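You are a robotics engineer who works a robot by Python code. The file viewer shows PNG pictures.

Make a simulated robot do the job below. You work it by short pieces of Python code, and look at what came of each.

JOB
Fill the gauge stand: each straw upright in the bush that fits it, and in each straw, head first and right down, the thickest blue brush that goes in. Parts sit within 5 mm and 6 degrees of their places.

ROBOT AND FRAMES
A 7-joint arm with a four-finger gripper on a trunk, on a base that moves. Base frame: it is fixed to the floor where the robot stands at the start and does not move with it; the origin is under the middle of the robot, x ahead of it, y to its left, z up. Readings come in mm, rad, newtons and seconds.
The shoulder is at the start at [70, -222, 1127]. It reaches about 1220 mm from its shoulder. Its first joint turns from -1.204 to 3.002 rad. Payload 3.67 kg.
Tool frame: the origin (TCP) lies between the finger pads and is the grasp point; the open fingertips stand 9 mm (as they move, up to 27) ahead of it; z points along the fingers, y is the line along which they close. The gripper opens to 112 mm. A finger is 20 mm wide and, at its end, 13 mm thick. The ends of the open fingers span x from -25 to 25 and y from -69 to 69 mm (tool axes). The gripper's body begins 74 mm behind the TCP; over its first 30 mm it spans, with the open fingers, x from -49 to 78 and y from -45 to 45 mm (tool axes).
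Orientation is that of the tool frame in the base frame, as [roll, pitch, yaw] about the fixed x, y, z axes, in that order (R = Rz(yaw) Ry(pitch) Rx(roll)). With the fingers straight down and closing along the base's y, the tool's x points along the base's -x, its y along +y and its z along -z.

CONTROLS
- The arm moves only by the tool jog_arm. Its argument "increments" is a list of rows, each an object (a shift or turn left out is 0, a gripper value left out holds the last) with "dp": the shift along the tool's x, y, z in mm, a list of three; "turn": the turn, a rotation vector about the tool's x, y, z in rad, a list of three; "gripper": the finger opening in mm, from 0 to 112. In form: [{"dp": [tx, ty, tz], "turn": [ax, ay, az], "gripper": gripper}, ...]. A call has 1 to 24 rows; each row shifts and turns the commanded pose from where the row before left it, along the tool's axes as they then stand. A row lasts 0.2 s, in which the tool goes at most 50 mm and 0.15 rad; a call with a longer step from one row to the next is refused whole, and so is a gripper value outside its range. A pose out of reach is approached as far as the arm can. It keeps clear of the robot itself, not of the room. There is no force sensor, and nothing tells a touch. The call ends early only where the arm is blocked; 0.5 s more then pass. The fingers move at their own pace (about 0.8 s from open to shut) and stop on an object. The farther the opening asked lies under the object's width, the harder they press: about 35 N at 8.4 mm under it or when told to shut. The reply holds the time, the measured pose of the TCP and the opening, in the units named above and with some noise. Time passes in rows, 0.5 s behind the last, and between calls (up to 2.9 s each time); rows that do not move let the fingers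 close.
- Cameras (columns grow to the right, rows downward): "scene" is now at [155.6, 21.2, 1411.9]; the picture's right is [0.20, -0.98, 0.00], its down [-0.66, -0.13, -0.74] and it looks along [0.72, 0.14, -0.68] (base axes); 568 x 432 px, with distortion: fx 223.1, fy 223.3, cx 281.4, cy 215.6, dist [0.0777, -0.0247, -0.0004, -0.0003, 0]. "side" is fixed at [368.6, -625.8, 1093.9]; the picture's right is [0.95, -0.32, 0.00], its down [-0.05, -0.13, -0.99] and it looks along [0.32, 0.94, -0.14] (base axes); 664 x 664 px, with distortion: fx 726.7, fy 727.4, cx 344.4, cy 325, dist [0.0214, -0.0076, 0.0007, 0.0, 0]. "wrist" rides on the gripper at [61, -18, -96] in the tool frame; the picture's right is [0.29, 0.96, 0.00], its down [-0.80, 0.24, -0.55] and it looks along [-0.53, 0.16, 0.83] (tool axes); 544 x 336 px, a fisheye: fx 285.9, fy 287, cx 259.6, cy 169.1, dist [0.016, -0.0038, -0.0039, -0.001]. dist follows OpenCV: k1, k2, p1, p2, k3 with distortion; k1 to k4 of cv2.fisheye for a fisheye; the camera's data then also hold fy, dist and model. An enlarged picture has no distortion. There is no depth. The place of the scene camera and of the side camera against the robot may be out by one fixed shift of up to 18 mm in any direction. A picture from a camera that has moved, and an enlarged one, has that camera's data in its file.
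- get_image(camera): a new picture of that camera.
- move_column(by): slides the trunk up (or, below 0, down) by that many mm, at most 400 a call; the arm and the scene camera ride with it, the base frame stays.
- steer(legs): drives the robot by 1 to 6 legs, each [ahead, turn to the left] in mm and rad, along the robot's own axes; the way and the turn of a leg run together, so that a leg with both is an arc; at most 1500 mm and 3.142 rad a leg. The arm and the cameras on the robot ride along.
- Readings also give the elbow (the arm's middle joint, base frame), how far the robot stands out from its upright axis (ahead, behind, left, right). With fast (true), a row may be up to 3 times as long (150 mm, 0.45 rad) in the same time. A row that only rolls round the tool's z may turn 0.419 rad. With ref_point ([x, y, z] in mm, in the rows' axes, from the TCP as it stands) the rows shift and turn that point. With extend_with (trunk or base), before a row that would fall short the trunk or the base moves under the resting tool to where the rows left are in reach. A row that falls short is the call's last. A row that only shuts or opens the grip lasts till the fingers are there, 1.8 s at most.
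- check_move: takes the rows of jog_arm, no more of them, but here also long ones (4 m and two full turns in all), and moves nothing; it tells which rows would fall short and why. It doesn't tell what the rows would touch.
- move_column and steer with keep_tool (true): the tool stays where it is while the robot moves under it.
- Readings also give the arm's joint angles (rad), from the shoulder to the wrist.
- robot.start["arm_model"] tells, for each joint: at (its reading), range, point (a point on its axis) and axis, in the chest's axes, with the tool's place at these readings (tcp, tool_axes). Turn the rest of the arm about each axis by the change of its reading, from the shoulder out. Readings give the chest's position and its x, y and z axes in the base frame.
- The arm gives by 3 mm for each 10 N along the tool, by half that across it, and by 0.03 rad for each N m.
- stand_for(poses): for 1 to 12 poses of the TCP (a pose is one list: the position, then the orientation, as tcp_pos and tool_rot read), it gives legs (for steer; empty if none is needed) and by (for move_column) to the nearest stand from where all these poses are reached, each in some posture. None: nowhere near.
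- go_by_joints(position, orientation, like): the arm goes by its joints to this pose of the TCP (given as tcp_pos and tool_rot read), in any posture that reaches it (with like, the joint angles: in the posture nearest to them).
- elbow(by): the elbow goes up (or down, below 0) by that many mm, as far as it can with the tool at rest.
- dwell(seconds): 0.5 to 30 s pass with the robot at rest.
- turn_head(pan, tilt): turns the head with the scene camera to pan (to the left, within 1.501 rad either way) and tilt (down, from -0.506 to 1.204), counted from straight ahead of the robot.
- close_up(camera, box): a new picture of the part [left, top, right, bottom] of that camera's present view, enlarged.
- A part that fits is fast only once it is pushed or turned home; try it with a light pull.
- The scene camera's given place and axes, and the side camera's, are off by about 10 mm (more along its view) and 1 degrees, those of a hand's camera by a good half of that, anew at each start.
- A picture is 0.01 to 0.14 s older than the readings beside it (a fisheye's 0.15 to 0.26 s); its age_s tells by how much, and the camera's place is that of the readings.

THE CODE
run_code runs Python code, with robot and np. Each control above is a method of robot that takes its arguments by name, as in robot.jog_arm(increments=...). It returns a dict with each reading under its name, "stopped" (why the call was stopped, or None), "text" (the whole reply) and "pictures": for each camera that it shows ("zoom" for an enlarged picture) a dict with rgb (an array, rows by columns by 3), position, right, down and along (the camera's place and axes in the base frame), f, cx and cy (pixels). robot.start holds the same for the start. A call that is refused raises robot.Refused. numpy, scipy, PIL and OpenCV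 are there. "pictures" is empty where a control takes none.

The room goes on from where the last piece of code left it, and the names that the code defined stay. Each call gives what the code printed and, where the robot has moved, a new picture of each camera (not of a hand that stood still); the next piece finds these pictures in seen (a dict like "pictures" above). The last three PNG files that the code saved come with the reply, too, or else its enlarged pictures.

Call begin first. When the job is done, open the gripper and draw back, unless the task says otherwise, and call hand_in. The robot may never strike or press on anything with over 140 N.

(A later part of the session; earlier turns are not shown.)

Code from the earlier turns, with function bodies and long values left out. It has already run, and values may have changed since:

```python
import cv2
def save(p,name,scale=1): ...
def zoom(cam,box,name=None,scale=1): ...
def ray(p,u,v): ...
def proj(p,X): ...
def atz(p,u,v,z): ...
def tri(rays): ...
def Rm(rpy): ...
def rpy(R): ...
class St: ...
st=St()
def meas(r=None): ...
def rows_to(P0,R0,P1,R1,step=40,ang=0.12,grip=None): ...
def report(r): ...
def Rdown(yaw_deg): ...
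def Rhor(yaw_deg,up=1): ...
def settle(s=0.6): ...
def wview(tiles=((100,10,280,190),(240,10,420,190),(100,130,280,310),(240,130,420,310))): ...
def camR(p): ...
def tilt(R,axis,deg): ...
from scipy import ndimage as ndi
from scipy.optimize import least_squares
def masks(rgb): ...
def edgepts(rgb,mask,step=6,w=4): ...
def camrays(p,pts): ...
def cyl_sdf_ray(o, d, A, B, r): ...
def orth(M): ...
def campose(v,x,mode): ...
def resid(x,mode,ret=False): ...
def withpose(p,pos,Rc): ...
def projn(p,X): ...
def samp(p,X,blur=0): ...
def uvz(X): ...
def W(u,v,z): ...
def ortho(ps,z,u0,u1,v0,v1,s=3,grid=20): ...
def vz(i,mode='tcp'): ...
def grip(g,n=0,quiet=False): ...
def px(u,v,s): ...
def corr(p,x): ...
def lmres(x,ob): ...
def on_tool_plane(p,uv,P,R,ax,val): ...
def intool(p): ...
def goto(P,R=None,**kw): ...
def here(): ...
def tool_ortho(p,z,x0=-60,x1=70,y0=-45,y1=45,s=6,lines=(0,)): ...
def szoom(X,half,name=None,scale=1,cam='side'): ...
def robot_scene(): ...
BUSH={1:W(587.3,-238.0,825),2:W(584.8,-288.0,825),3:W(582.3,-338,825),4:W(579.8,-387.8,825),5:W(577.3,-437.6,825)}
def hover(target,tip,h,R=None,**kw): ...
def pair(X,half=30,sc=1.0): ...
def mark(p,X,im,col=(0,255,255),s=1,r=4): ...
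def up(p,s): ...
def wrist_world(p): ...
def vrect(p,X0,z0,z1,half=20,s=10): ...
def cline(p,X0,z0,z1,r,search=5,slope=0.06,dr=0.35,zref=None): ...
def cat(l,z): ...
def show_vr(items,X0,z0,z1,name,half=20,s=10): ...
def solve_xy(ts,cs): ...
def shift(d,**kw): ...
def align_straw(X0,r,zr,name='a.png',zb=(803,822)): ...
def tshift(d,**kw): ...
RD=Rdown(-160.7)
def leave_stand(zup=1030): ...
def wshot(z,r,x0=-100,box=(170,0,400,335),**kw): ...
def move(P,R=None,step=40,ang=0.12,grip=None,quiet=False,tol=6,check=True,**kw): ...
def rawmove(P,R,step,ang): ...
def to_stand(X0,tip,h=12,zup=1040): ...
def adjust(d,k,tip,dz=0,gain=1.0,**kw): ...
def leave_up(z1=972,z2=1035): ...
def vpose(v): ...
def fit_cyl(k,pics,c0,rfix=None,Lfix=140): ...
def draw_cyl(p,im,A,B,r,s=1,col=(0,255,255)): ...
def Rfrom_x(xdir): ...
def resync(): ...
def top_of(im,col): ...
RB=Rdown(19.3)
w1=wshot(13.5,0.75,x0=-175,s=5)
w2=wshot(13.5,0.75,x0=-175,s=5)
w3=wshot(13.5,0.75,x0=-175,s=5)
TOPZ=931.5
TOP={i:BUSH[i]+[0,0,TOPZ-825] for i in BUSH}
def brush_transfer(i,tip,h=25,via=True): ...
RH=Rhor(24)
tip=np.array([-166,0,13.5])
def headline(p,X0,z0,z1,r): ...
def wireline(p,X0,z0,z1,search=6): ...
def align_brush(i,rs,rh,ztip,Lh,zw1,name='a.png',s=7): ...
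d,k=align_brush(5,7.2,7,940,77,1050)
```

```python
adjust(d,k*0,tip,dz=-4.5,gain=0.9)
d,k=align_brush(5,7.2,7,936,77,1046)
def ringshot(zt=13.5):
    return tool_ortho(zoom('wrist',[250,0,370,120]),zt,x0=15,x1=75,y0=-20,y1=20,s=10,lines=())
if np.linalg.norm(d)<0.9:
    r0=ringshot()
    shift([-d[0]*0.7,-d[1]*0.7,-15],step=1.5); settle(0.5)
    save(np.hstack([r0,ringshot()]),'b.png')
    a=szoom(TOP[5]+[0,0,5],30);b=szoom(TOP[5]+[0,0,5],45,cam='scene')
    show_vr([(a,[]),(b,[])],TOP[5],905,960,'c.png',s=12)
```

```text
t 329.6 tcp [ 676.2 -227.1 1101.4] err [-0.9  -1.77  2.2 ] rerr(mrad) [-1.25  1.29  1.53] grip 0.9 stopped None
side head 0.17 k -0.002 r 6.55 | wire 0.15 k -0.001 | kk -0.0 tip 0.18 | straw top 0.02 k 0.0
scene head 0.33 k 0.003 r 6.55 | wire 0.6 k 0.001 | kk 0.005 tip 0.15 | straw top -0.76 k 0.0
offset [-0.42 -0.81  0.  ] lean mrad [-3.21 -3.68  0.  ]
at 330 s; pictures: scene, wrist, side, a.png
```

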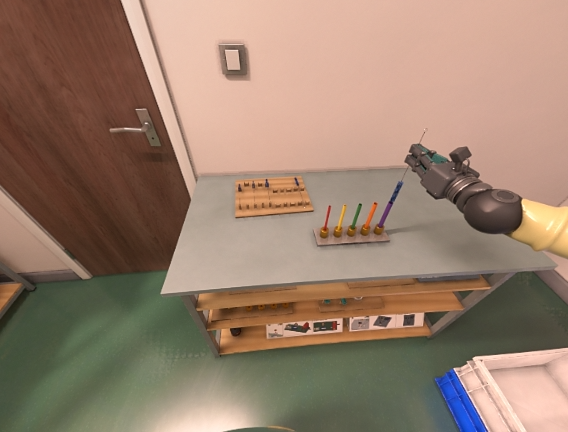

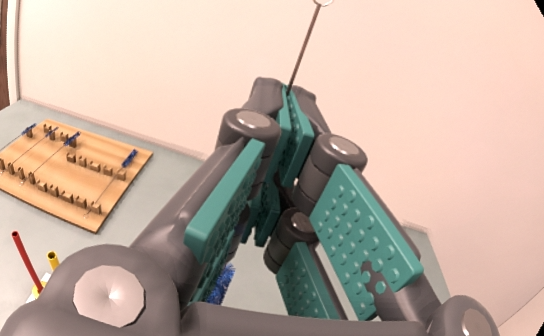

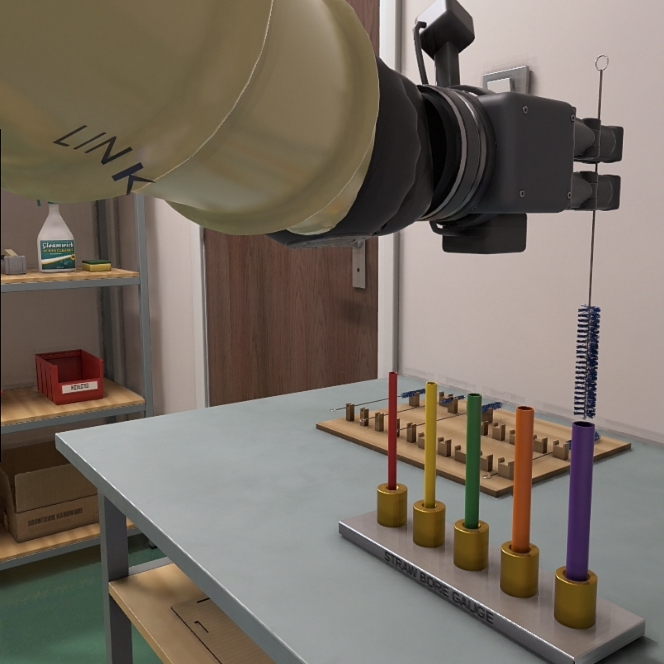

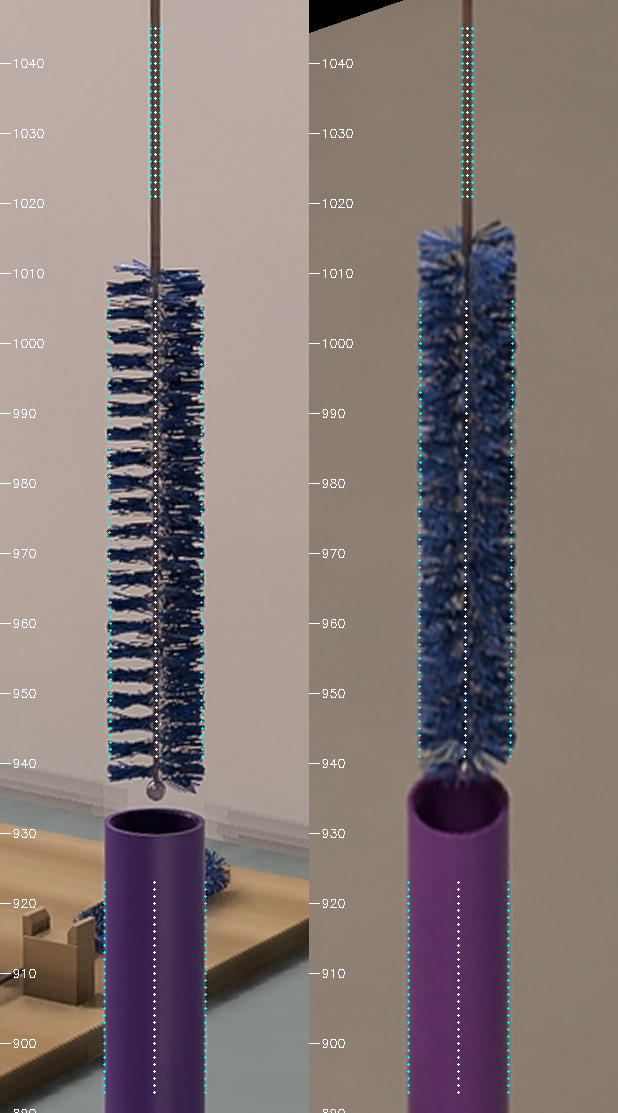

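```python
r0=ringshot()
shift([-d[0]*0.55,-d[1]*0.55,-1],step=1)
d,k=align_brush(5,7.2,7,935,77,1046)
if np.linalg.norm(d)<1.0:
    shift([-d[0]*0.5,-d[1]*0.5,-14],step=1.5); settle(0.5)
    save(np.hstack([r0,ringshot()]),'b.png')
    a=szoom(TOP[5]+[0,0,5],30);b=szoom(TOP[5]+[0,0,5],45,cam='scene')
    show_vr([(a,[]),(b,[])],TOP[5],905,960,'c.png',s=12)
```

```text
t 330.8 tcp [ 677.8 -227.4 1101.2] err [ 0.47 -2.51  3.  ] rerr(mrad) [-0.6   1.69  1.71] grip 0.9 stopped None
side head -0.21 k -0.002 r 6.55 | wire -0.25 k -0.001 | kk -0.001 tip -0.19 | straw top 0.02 k 0.0
scene head -0.39 k 0.004 r 6.6 | wire -0.13 k -0.0 | kk 0.004 tip -0.56 | straw top -0.79 k 0.0
offset [-0.35 -0.11  0.  ] lean mrad [-3.3  -3.32  0.  ]
t 333.5 tcp [ 676.8 -226.5 1087.5] err [-0.71 -1.67  3.3 ] rerr(mrad) [-0.97  2.62  0.71] grip 0.9 stopped None
at 334 s; pictures: scene, wrist, side, a.png, b.png, c.png
```

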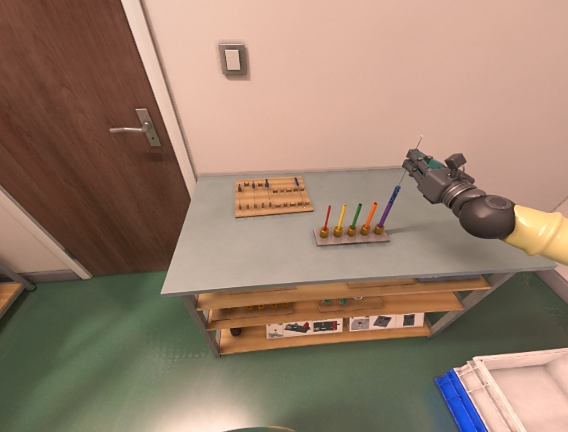

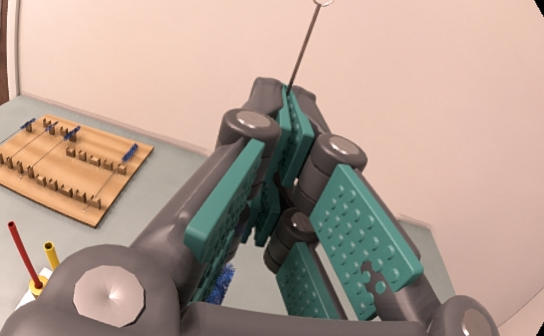

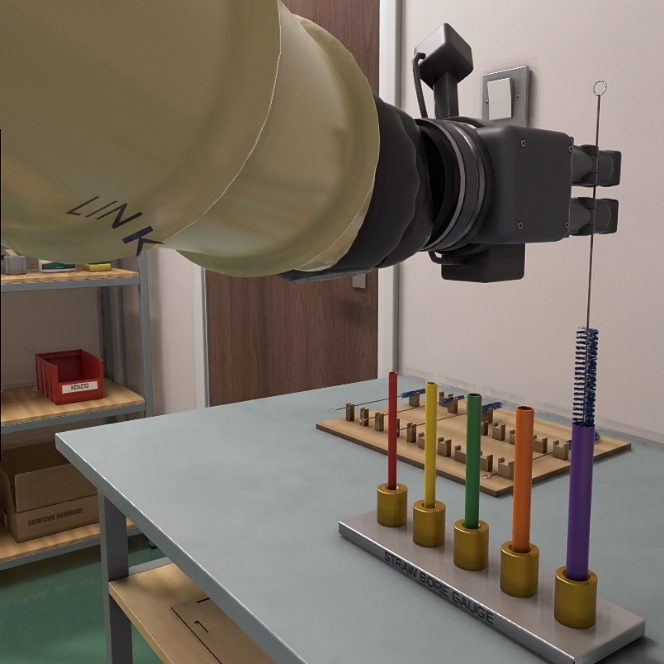

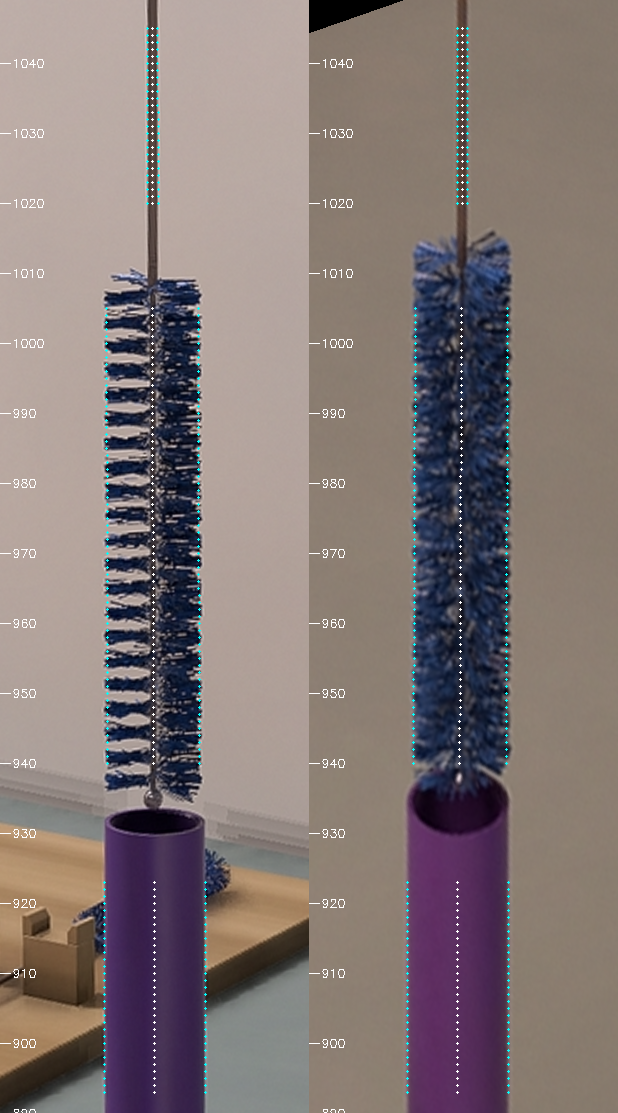

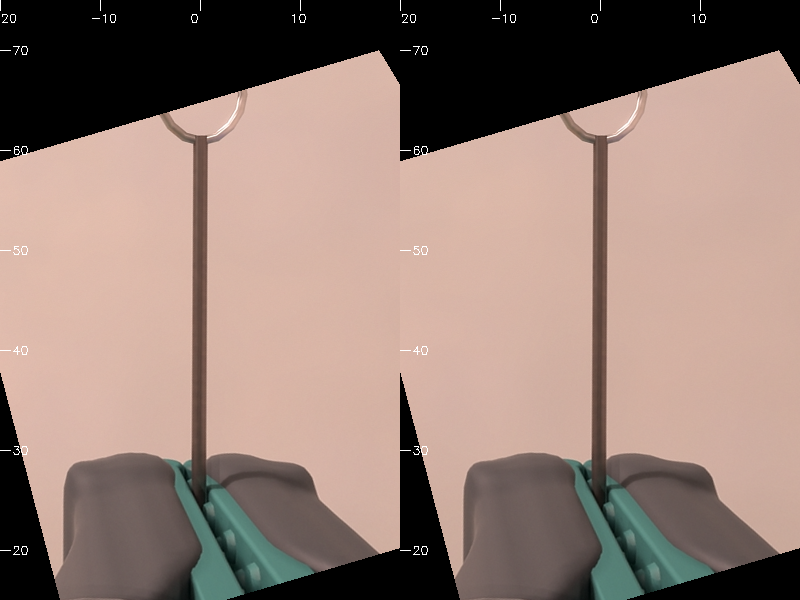

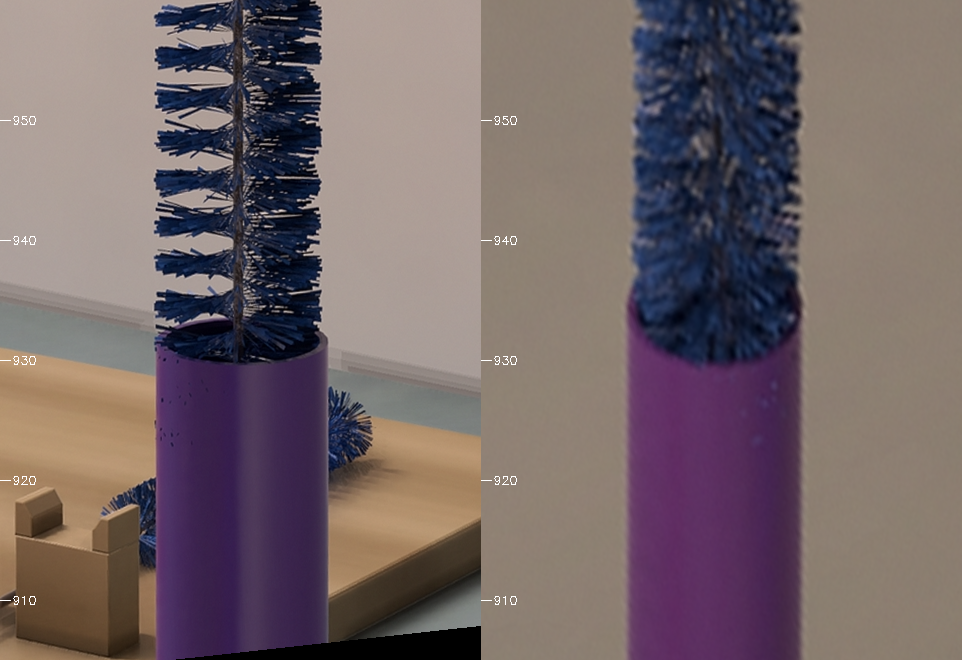

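```python
def wiretop(zt=13.5,im=None):
    q=intool(zoom('wrist',[250,0,370,120]))
    xs=np.arange(66,27,-0.1); ys=np.arange(-4,4.01,0.1)
    Xg,Yg=np.meshgrid(xs,ys,indexing='ij'); o,ok=samp(q,np.stack([Xg,Yg,np.full_like(Xg,zt)],-1))
    g=o.sum(2); bg=np.median(np.c_[g[:,:12],g[:,-12:]],axis=1); dv=abs(ndi.uniform_filter1d(g,8,axis=1)-bg[:,None])/bg[:,None]
    ref=dv[(xs<45)&(xs>33)].mean(0); j=np.argmax(ref); col=dv[:,max(j-2,0):j+3].max(1); col[~ok[:,j]]=0
    good=ndi.uniform_filter1d((col>0.6*ref[j]).astype(float),7)>0.6
    i0=np.argmin(abs(xs-40)); i=i0
    while i>0 and good[i-1]: i-=1
    return round(xs[i],1),round(ys[j],2)
w0=wiretop(); print(w0)
def feed(total,w0,seg=30,step=4,zt=13.5):
    n=int(np.ceil(total/seg))
    for a in range(n):
        shift([0,0,-total/n],step=step); settle(0.5); w=wiretop(zt); print('  wire top',w)
        if abs(w[0]-w0[0])>1.0: print('SLIP'); return False
    return True
feed(122,w0)
a=szoom(TOP[5]+[0,0,35],70,'a.png',1.4)
```

```text
code76:6: RuntimeWarning: divide by zero encountered in divide
  g=o.sum(2); bg=np.median(np.c_[g[:,:12],g[:,-12:]],axis=1); dv=abs(ndi.uniform_filter1d(g,8,axis=1)-bg[:,None])/bg[:,None]
code76:6: RuntimeWarning: invalid value encountered in divide
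  g=o.sum(2); bg=np.median(np.c_[g[:,:12],g[:,-12:]],axis=1); dv=abs(ndi.uniform_filter1d(g,8,axis=1)-bg[:,None])/bg[:,None]
(np.float64(61.3), np.float64(-0.1))
t 335.8 tcp [ 678.  -225.4 1065.3] err [ 0.49 -0.57  5.5 ] rerr(mrad) [-0.49  1.73 -0.29] grip 0.9 stopped None
  wire top (np.float64(61.3), np.float64(-0.2))
t 338.0 tcp [ 676.7 -225.9 1039.3] err [-0.81 -1.07  3.9 ] rerr(mrad) [-0.18  0.78 -0.29] grip 0.9 stopped None
  wire top (np.float64(61.3), np.float64(-0.2))
t 340.3 tcp [ 676.7 -226.1 1014.6] err [-0.81 -1.27  3.6 ] rerr(mrad) [-0.16  1.79 -3.29] grip 0.9 stopped None
  wire top (np.float64(61.3), np.float64(-0.2))
t 342.5 tcp [ 678.5 -225.8  989.3] err [ 0.99 -0.97  2.7 ] rerr(mrad) [-0.56  0.57  2.53] grip 0.9 stopped None
  wire top (np.float64(61.3), np.float64(-0.2))
t 344.8 tcp [ 676.1 -226.4  965.7] err [-1.41 -1.57  3.5 ] rerr(mrad) [-1.12  2.56 -0.29] grip 0.9 stopped None
  wire top (np.float64(61.3), np.float64(-0.2))
at 345 s; pictures: scene, wrist, side, a.png
```

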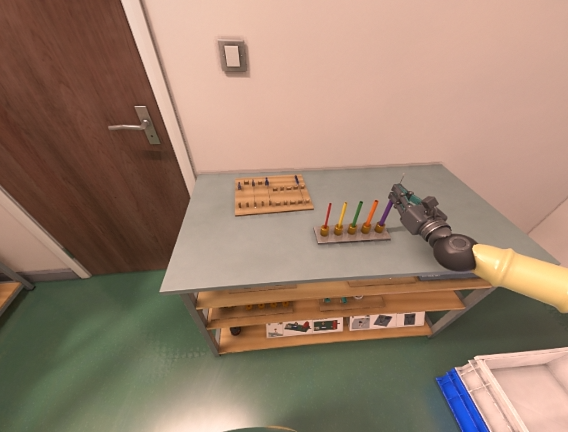

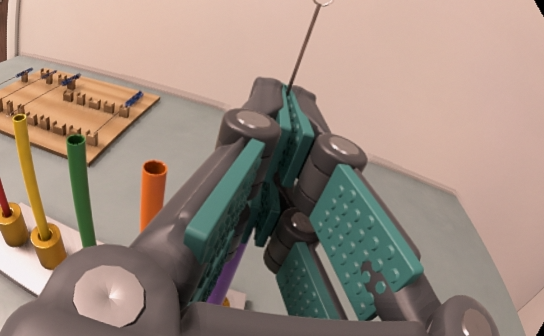

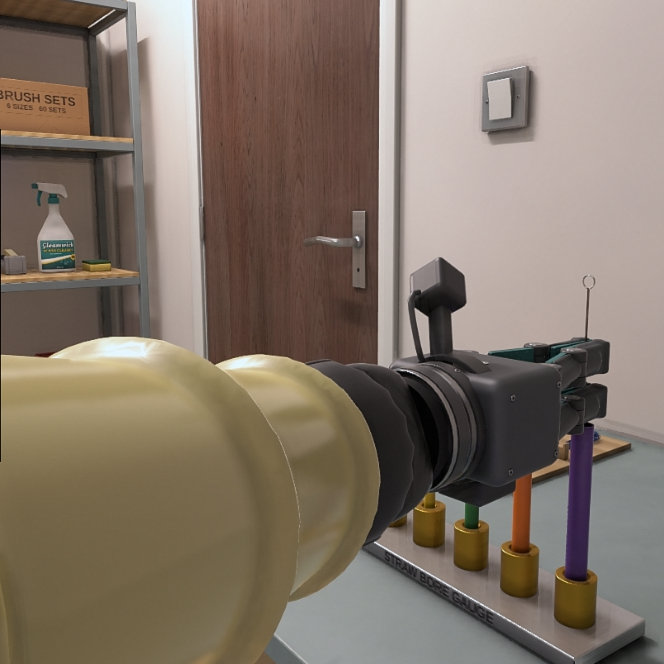

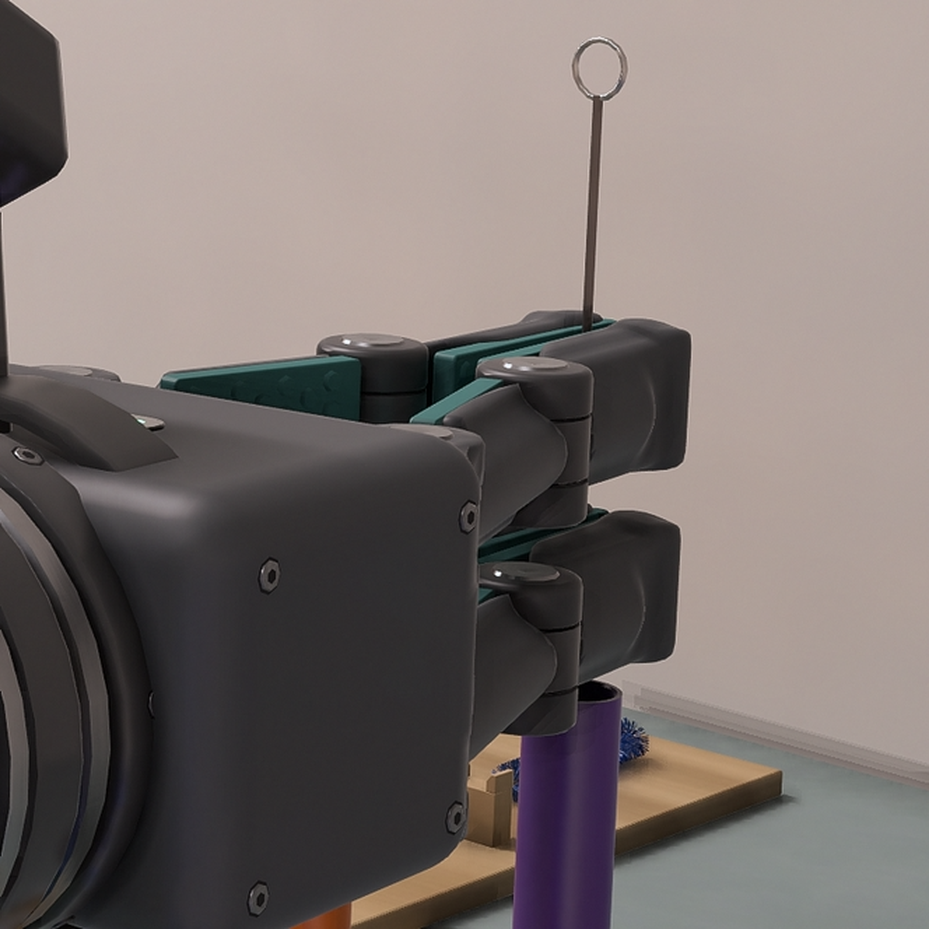

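```python
import warnings; warnings.filterwarnings('ignore')
def ringz(i,zguess,name=None):
    X0=TOP[i]; p=szoom([X0[0],X0[1],zguess],22)
    o,ok,zs,ts,t,n=vrect(p,X0,zguess-18,zguess+12,half=10,s=15)
    g=ndi.gaussian_filter(o.sum(2),1.0); bg=ndi.median_filter(g,size=(1,61)); bgv=np.median(g[:15],axis=0)
    dv=abs(g-bg)/(bg+1); dv2=abs(g-bgv[None,:])/(bgv[None,:]+1)
    rows=np.where((np.minimum(dv2,np.maximum(dv,dv2*0.9))>0.14).sum(1)>=5)[0]
    z=zs[rows[0]] if len(rows) else None
    im=np.clip(o,0,255).astype(np.uint8).copy()
    for zz in range(int(np.ceil((zguess-18)/5))*5,int(zguess+12),5):
        y=int(round((zguess+12-zz)*15)); cv2.line(im,(0,y),(12,y),(255,255,255),1); cv2.putText(im,str(zz),(14,y+4),0,0.45,(255,255,255),1)
    return (round(float(z),2) if z else None),im
z0,i0=ringz(5,1032)
grip(12,4)
z1,i1=ringz(5,1032)
print(z0,z1); save(np.hstack([i0,i1]),'a.png')
```

```text
t 346.6 tcp [ 676.3 -226.9  965.5] err [-1.21 -2.07  3.3 ] rerr(mrad) [-0.07  0.79  1.71] grip 12.1 stopped None
1030.93 1023.6
at 347 s; pictures: scene, wrist, side, a.png
```

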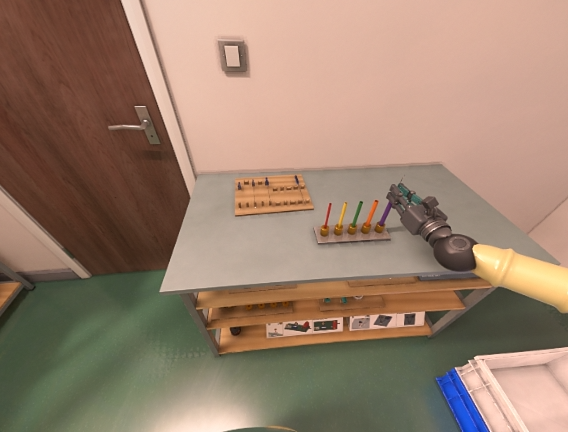

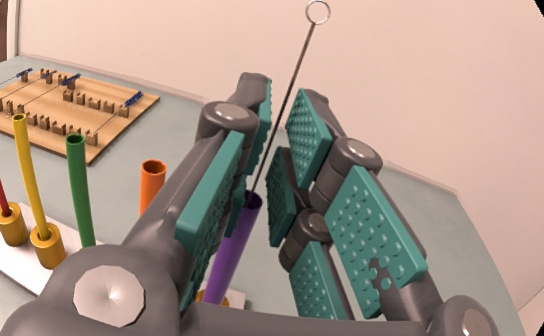

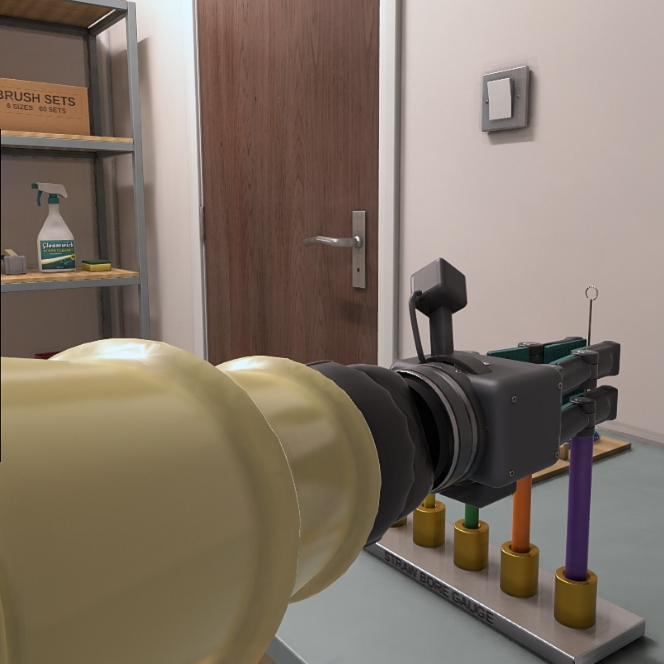

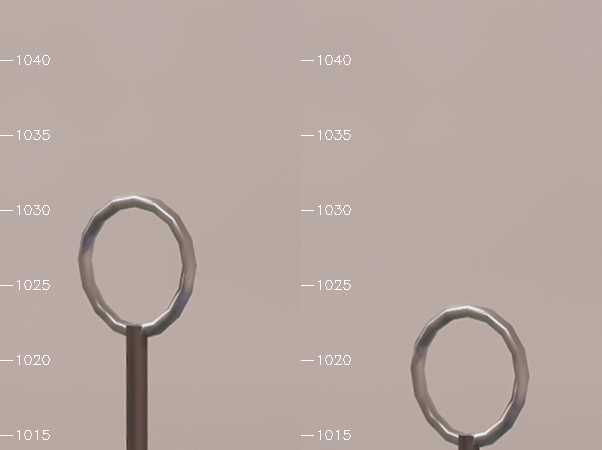

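```python
def leave_back(zup=1115):
    grip(22,0,quiet=True)
    tshift([0,0,-38],step=10,quiet=True)
    p=here(); goto([p[0],p[1],zup],step=30,quiet=True)
    goto(W(620,-170,zup+10),tilt(RH,'y',-25),quiet=True)
    goto(W(750,-30,1080),RD,quiet=True)
    goto(W(750,-10,1050),Rdown(-70),quiet=True)
    goto(W(760,-10,1000),RB)
    print(st.last['joint angles'],st.last['elbow'])
leave_back()
print(ringz(5,1026)[0])
```

```text
t 360.7 tcp [ 718.6  242.  1000.8] err [-1.99 -1.35  3.6 ] rerr(mrad) [ 0.11 -2.08  4.74] grip 22.2 stopped None
[1.745, -0.023, 1.487, 1.096, 1.765, 1.571, -2.37] [473.5, -174.1, 1213.9]
1023.6
at 361 s; pictures: scene, wrist, side, 710_zoom.png
```

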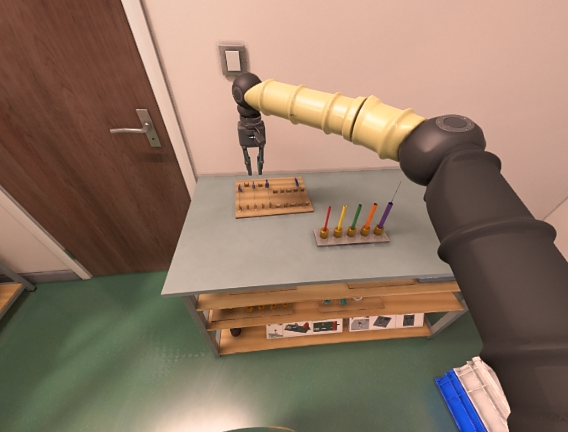

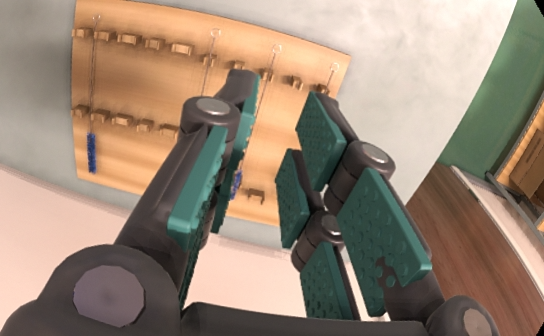

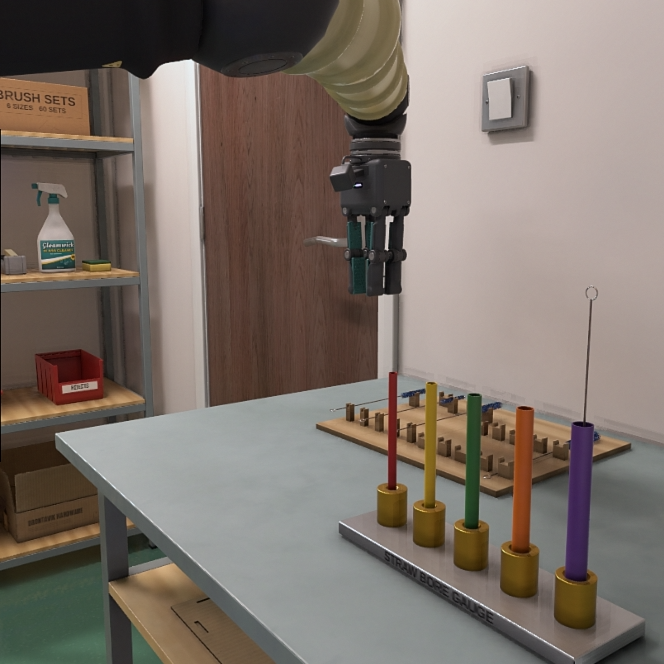

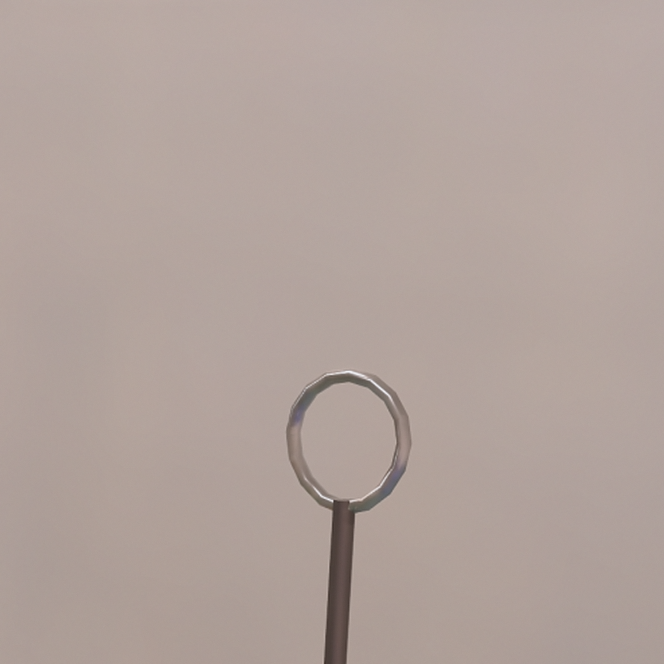

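```python
RING={5:1024}
def armclear():
    P,R=meas(); Wc=P-221*R[:,2]; E=np.array(st.last['elbow']); S=np.array(st.last['chest position'])+[70,-222,0]
    out={}
    for i in BUSH:
        X=np.array([BUSH[i][0],BUSH[i][1],RING.get(i,932)]); ds=[]
        for A,B in ((S,E),(E,Wc)):
            t=np.clip((X-A)@(B-A)/((B-A)@(B-A)),0,1); ds.append(np.linalg.norm(X-A-t*(B-A)))
        out[i]=round(min(ds))
    print('arm axis to tops',out,'elbow',E)
r=robot.elbow(by=90); st.last=r; report(r)
goto(W(830,-204,940),RB,grip=12); armclear()
goto(W(830,-204,850),RB,step=20); settle(); armclear()
save(wshot(850-792,0.75,x0=-100),'a.png')
szoom(W(830,-204,800),75,'b.png',1.4)
```

```text
t 362.0 tcp [ 718.9  242.7 1000.6] err [-1.69 -0.65  3.4 ] rerr(mrad) [ 1.05 -1.75  3.74] grip 22.2 stopped None
t 363.7 tcp [849.7  82.5 941.9] err [-1.08 -0.89  4.7 ] rerr(mrad) [1.5  0.53 3.74] grip 12.1 stopped None
arm axis to tops {1: 268, 2: 267, 3: 274, 4: 289, 5: 233} elbow [ 471.6 -207.2 1235.1]
t 365.1 tcp [850.3  83.3 851.8] err [-0.48 -0.09  4.6 ] rerr(mrad) [ 1.05 -1.75  3.74] grip 12.1 stopped None
arm axis to tops {1: 199, 2: 198, 3: 209, 4: 228, 5: 187} elbow [ 482.8 -200.6 1186.6]
at 366 s; pictures: scene, wrist, side, a.png, b.png
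```

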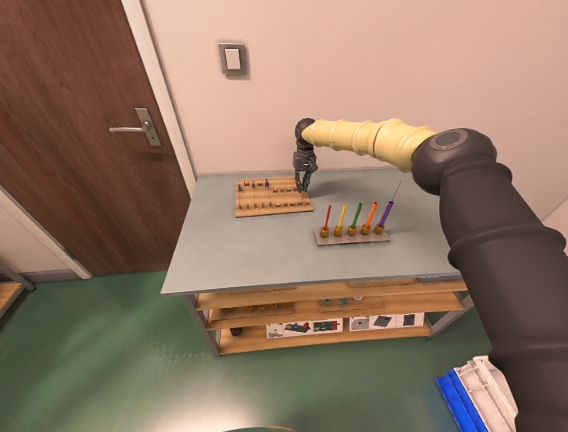

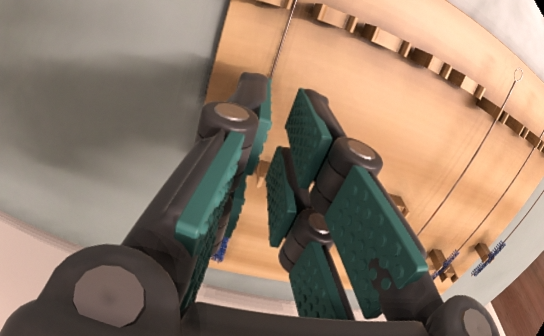

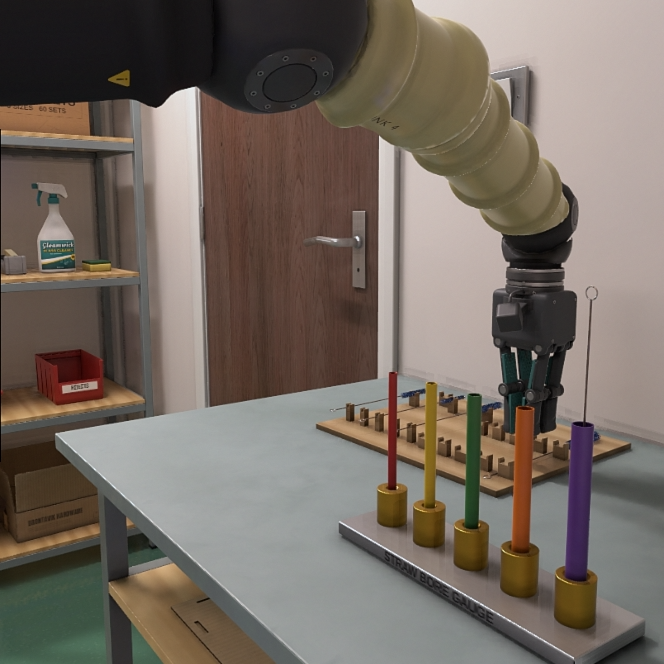

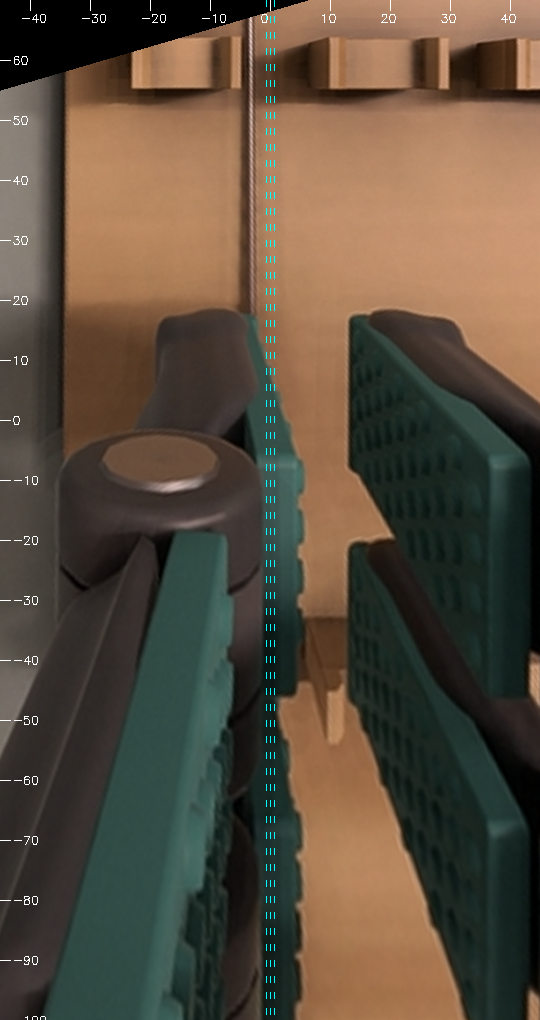

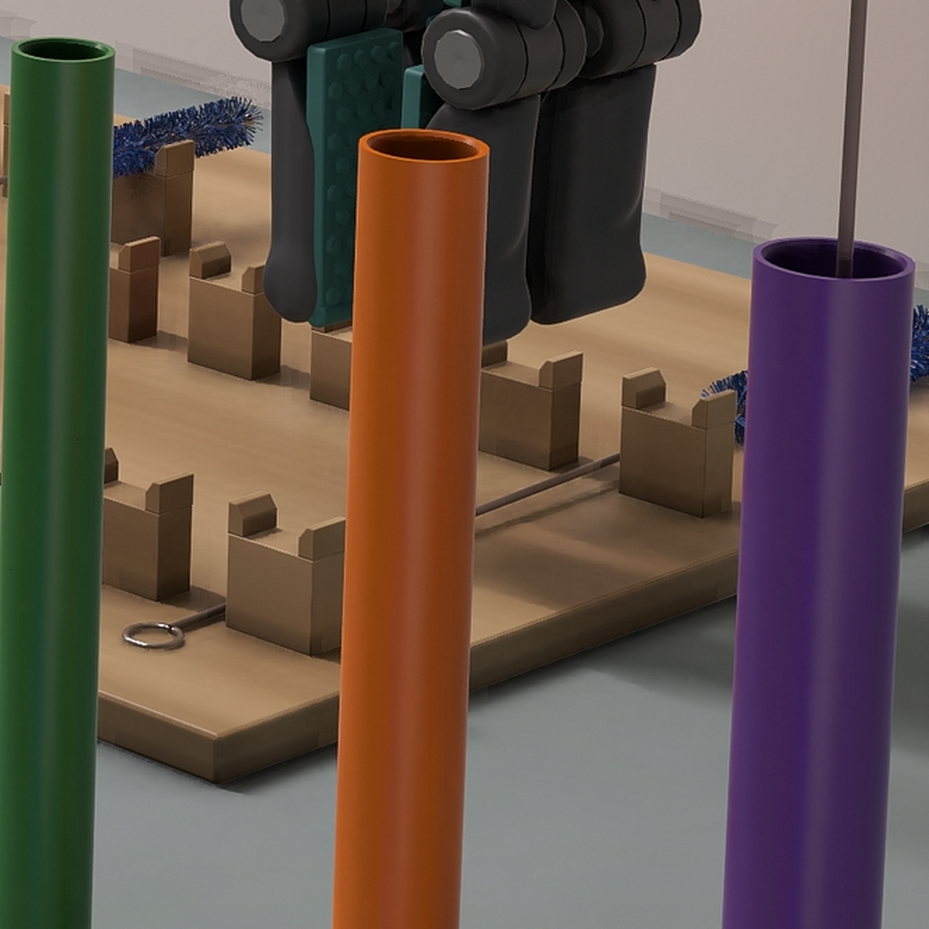

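```python
OFF=np.array([-0.6,-0.8,4.0])
goto(W(830,-205.8,828),RB,step=8,grip=9); settle(0.5)
w1=wshot(828-792,0.75,x0=-60)
goto(W(830,-205.8,817),RB,step=3); settle(0.5); report(st.last)
save(np.hstack([w1,wshot(817-792,0.75,x0=-60)]),'a.png')
szoom(W(835,-204,795),40,'b.png',1.4)
```

```text
t 366.7 tcp [850.1  79.2 828.3] err [-1.87 -1.69  4.3 ] rerr(mrad) [-1.17 -1.47  1.74] grip 8.5 stopped None
t 368.3 tcp [850.5  79.6 816.8] err [-1.47 -1.29  3.8 ] rerr(mrad) [-0.84 -2.41  1.74] grip 8.5 stopped None
t 368.8 tcp [850.6  79.7 816.9] err [-1.37 -1.19  3.9 ] rerr(mrad) [ 0.1  -2.08  2.74] grip 8.5 stopped None
at 369 s; pictures: scene, wrist, side, a.png, b.png
```

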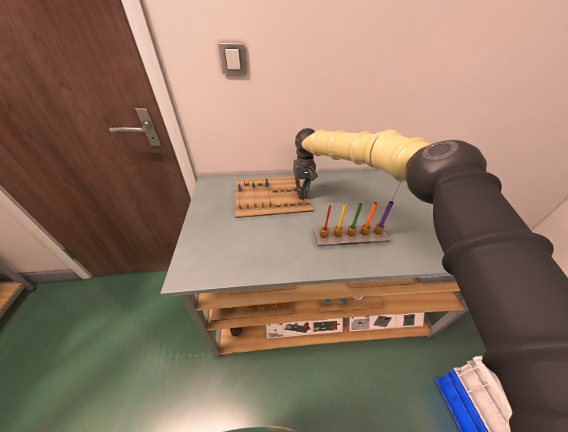

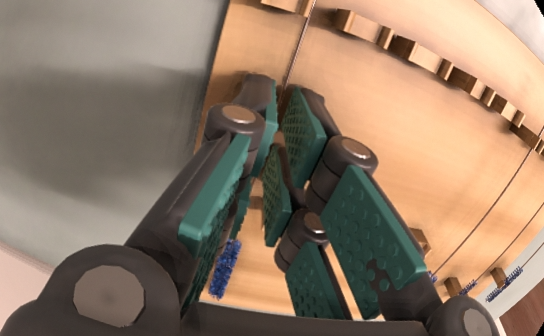

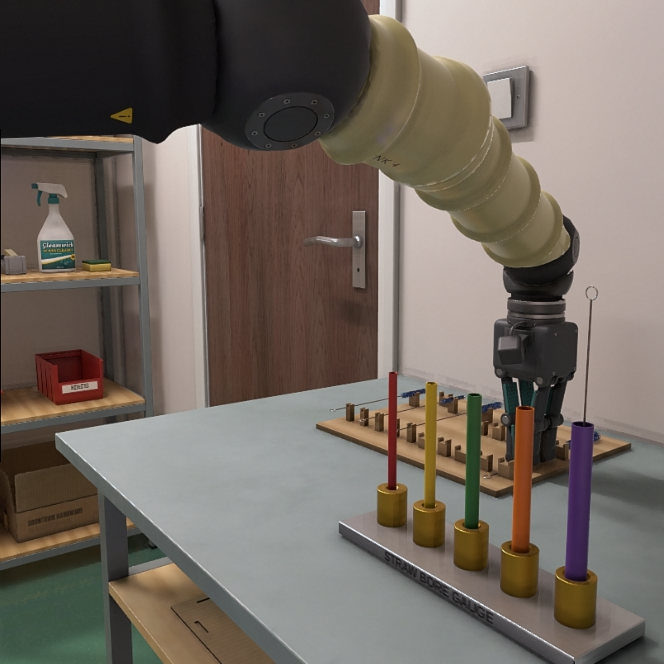

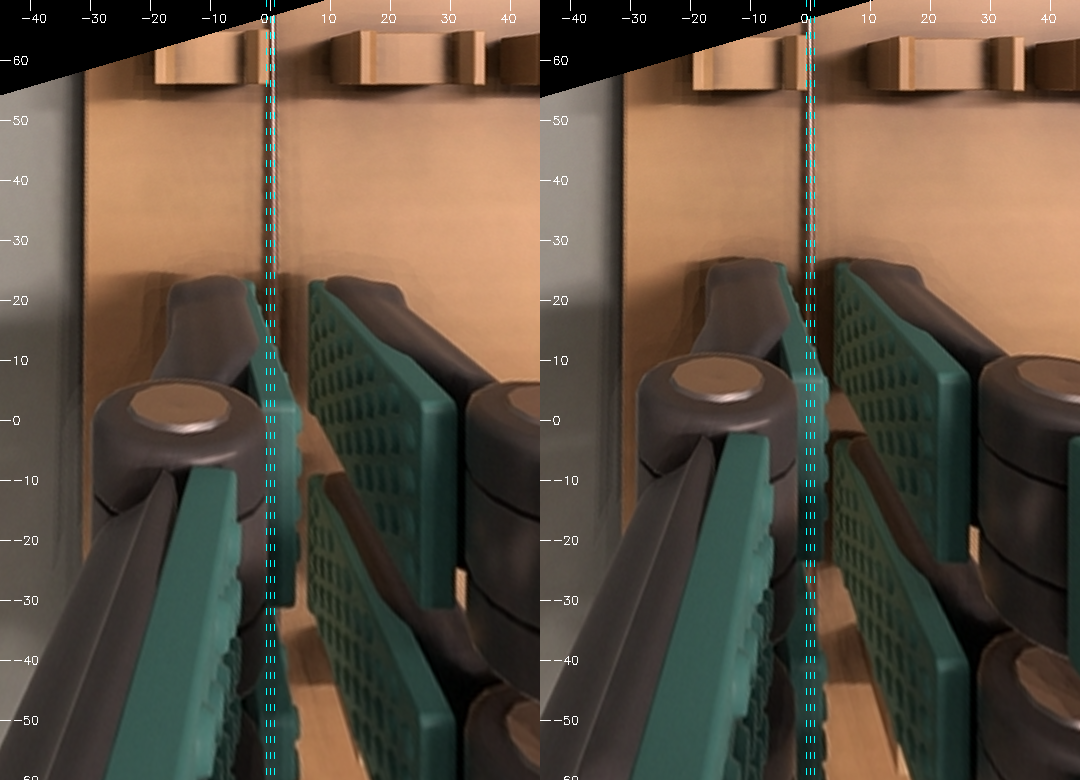

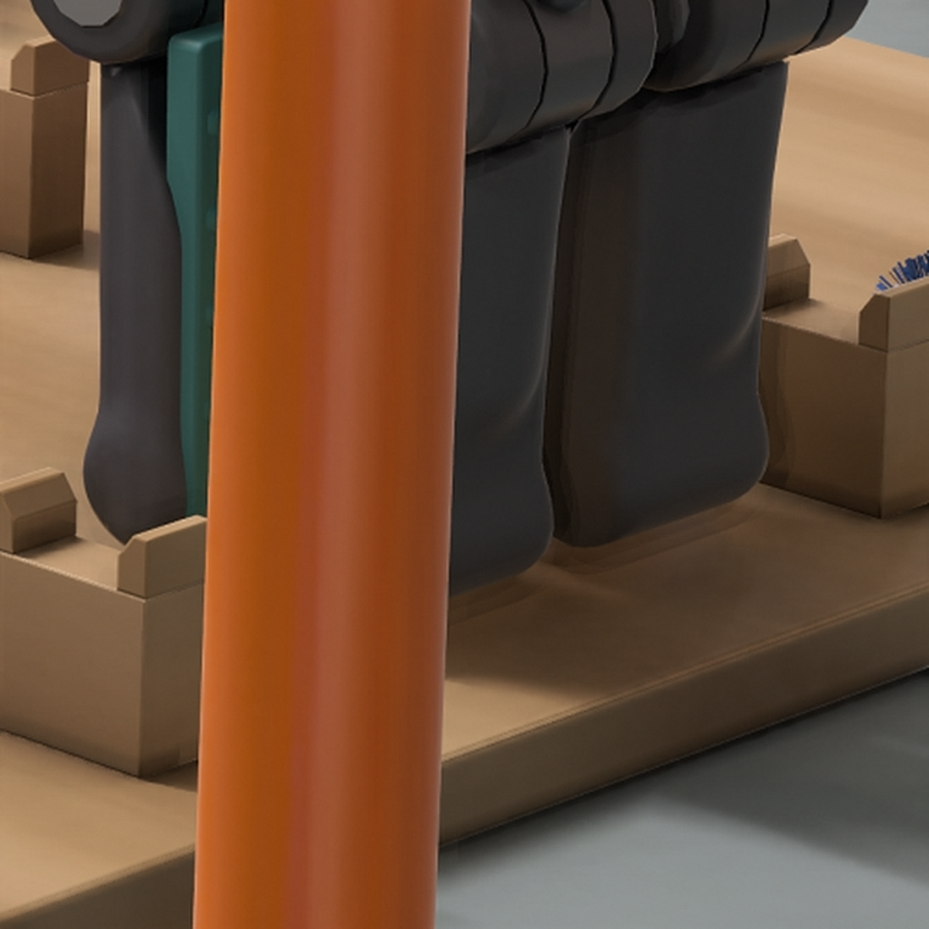

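```python
def fshot(): return szoom(W(835,-204,815),40)
pa=fshot(); ga=cv2.cvtColor(pa['rgb'],cv2.COLOR_RGB2GRAY).astype(np.float32)
mmpx=((W(835,-215,830)-pa['position'])@pa['along'])/pa['f']
tpl=ga[110:260,380:600]
def fdz():
    g=cv2.cvtColor(fshot()['rgb'],cv2.COLOR_RGB2GRAY).astype(np.float32)
    m=cv2.matchTemplate(g,tpl,cv2.TM_CCOEFF_NORMED); _,v,_,(x,y)=cv2.minMaxLoc(m); return round((y-110)*mmpx,2),round((x-380)*mmpx,2),round(v,2)
for a in range(4):
    shift([0,0,-1.0],step=1,quiet=True); settle(0.5); print(a+1,fdz(),st.last['tcp_pos'],st.last['grip_width'])
save(np.hstack([pa['rgb'],fshot()['rgb']]),'a.png')
```

```text
1 (np.float64(1.3), np.float64(0.24), 1.0) [851.5, 79.8, 815.3] 8.5
2 (np.float64(2.25), np.float64(-0.47), 1.0) [851.1, 80.7, 813.4] 8.5
3 (np.float64(2.25), np.float64(-0.24), 0.99) [851.3, 80.5, 813.4] 8.5
4 (np.float64(2.36), np.float64(-0.24), 0.99) [851.3, 80.5, 813.3] 8.5
at 372 s; pictures: scene, wrist, side, a.png
```

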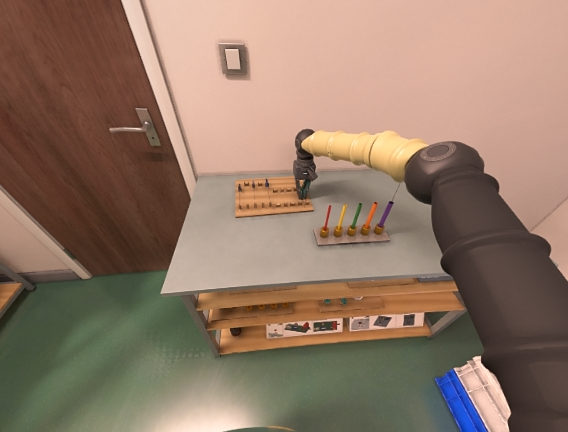

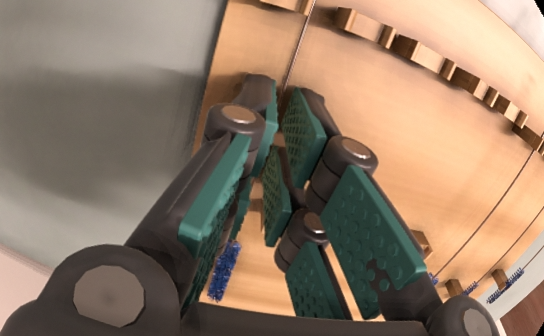

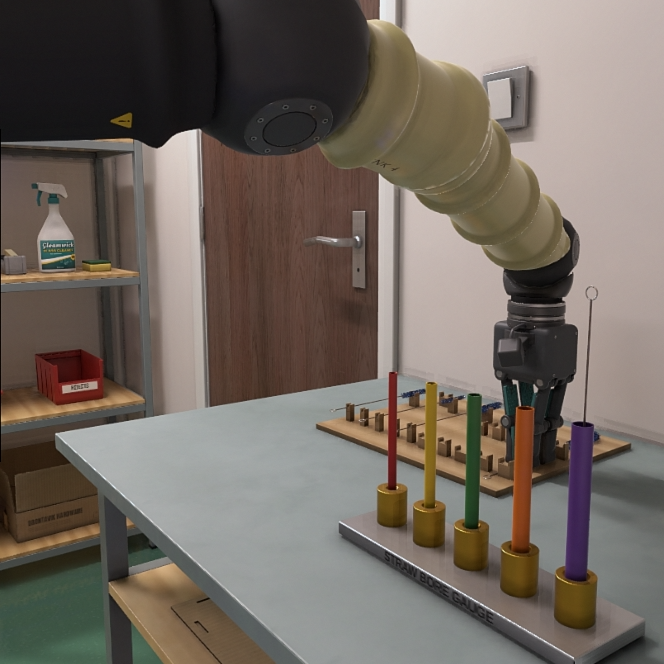

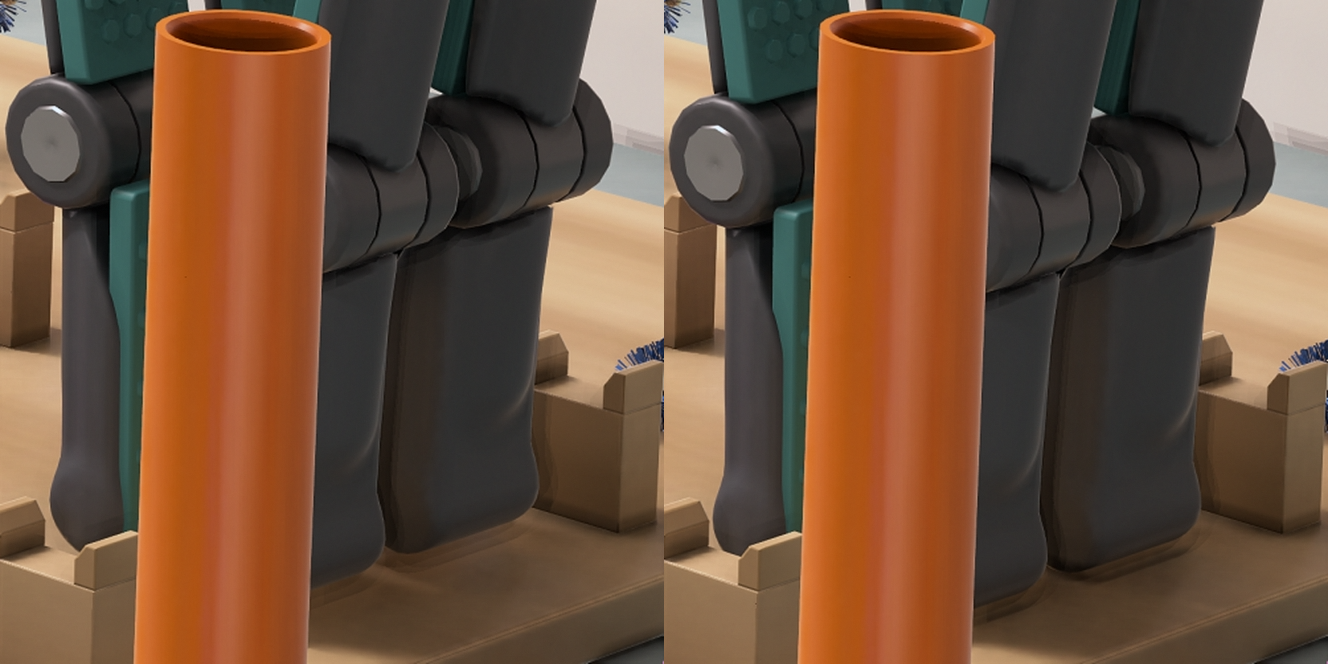

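```python
shift([0,0,0.5],step=1,quiet=True)
grip(0,3)
shift([0,0,8],step=2); 
shift([0,0,22],step=4); settle(0.5)
save(wshot(22.5,0.75,x0=-140,s=5),'a.png')
szoom(W(860,-204,820),125,'b.png',1.6)
```

```text
t 373.9 tcp [849.8  79.7 814.5] err [-2.17 -1.19  5.  ] rerr(mrad) [-0.89  0.75  2.74] grip 1.8 stopped None
t 375.1 tcp [850.8  80.1 821.6] err [-1.17 -0.79  4.1 ] rerr(mrad) [-0.56 -0.2   4.74] grip 1.8 stopped None
t 376.8 tcp [849.9  80.4 843.5] err [-2.07 -0.49  4.  ] rerr(mrad) [-1.17 -1.47  4.74] grip 1.8 stopped None
at 377 s; pictures: scene, wrist, side, a.png, b.png
```

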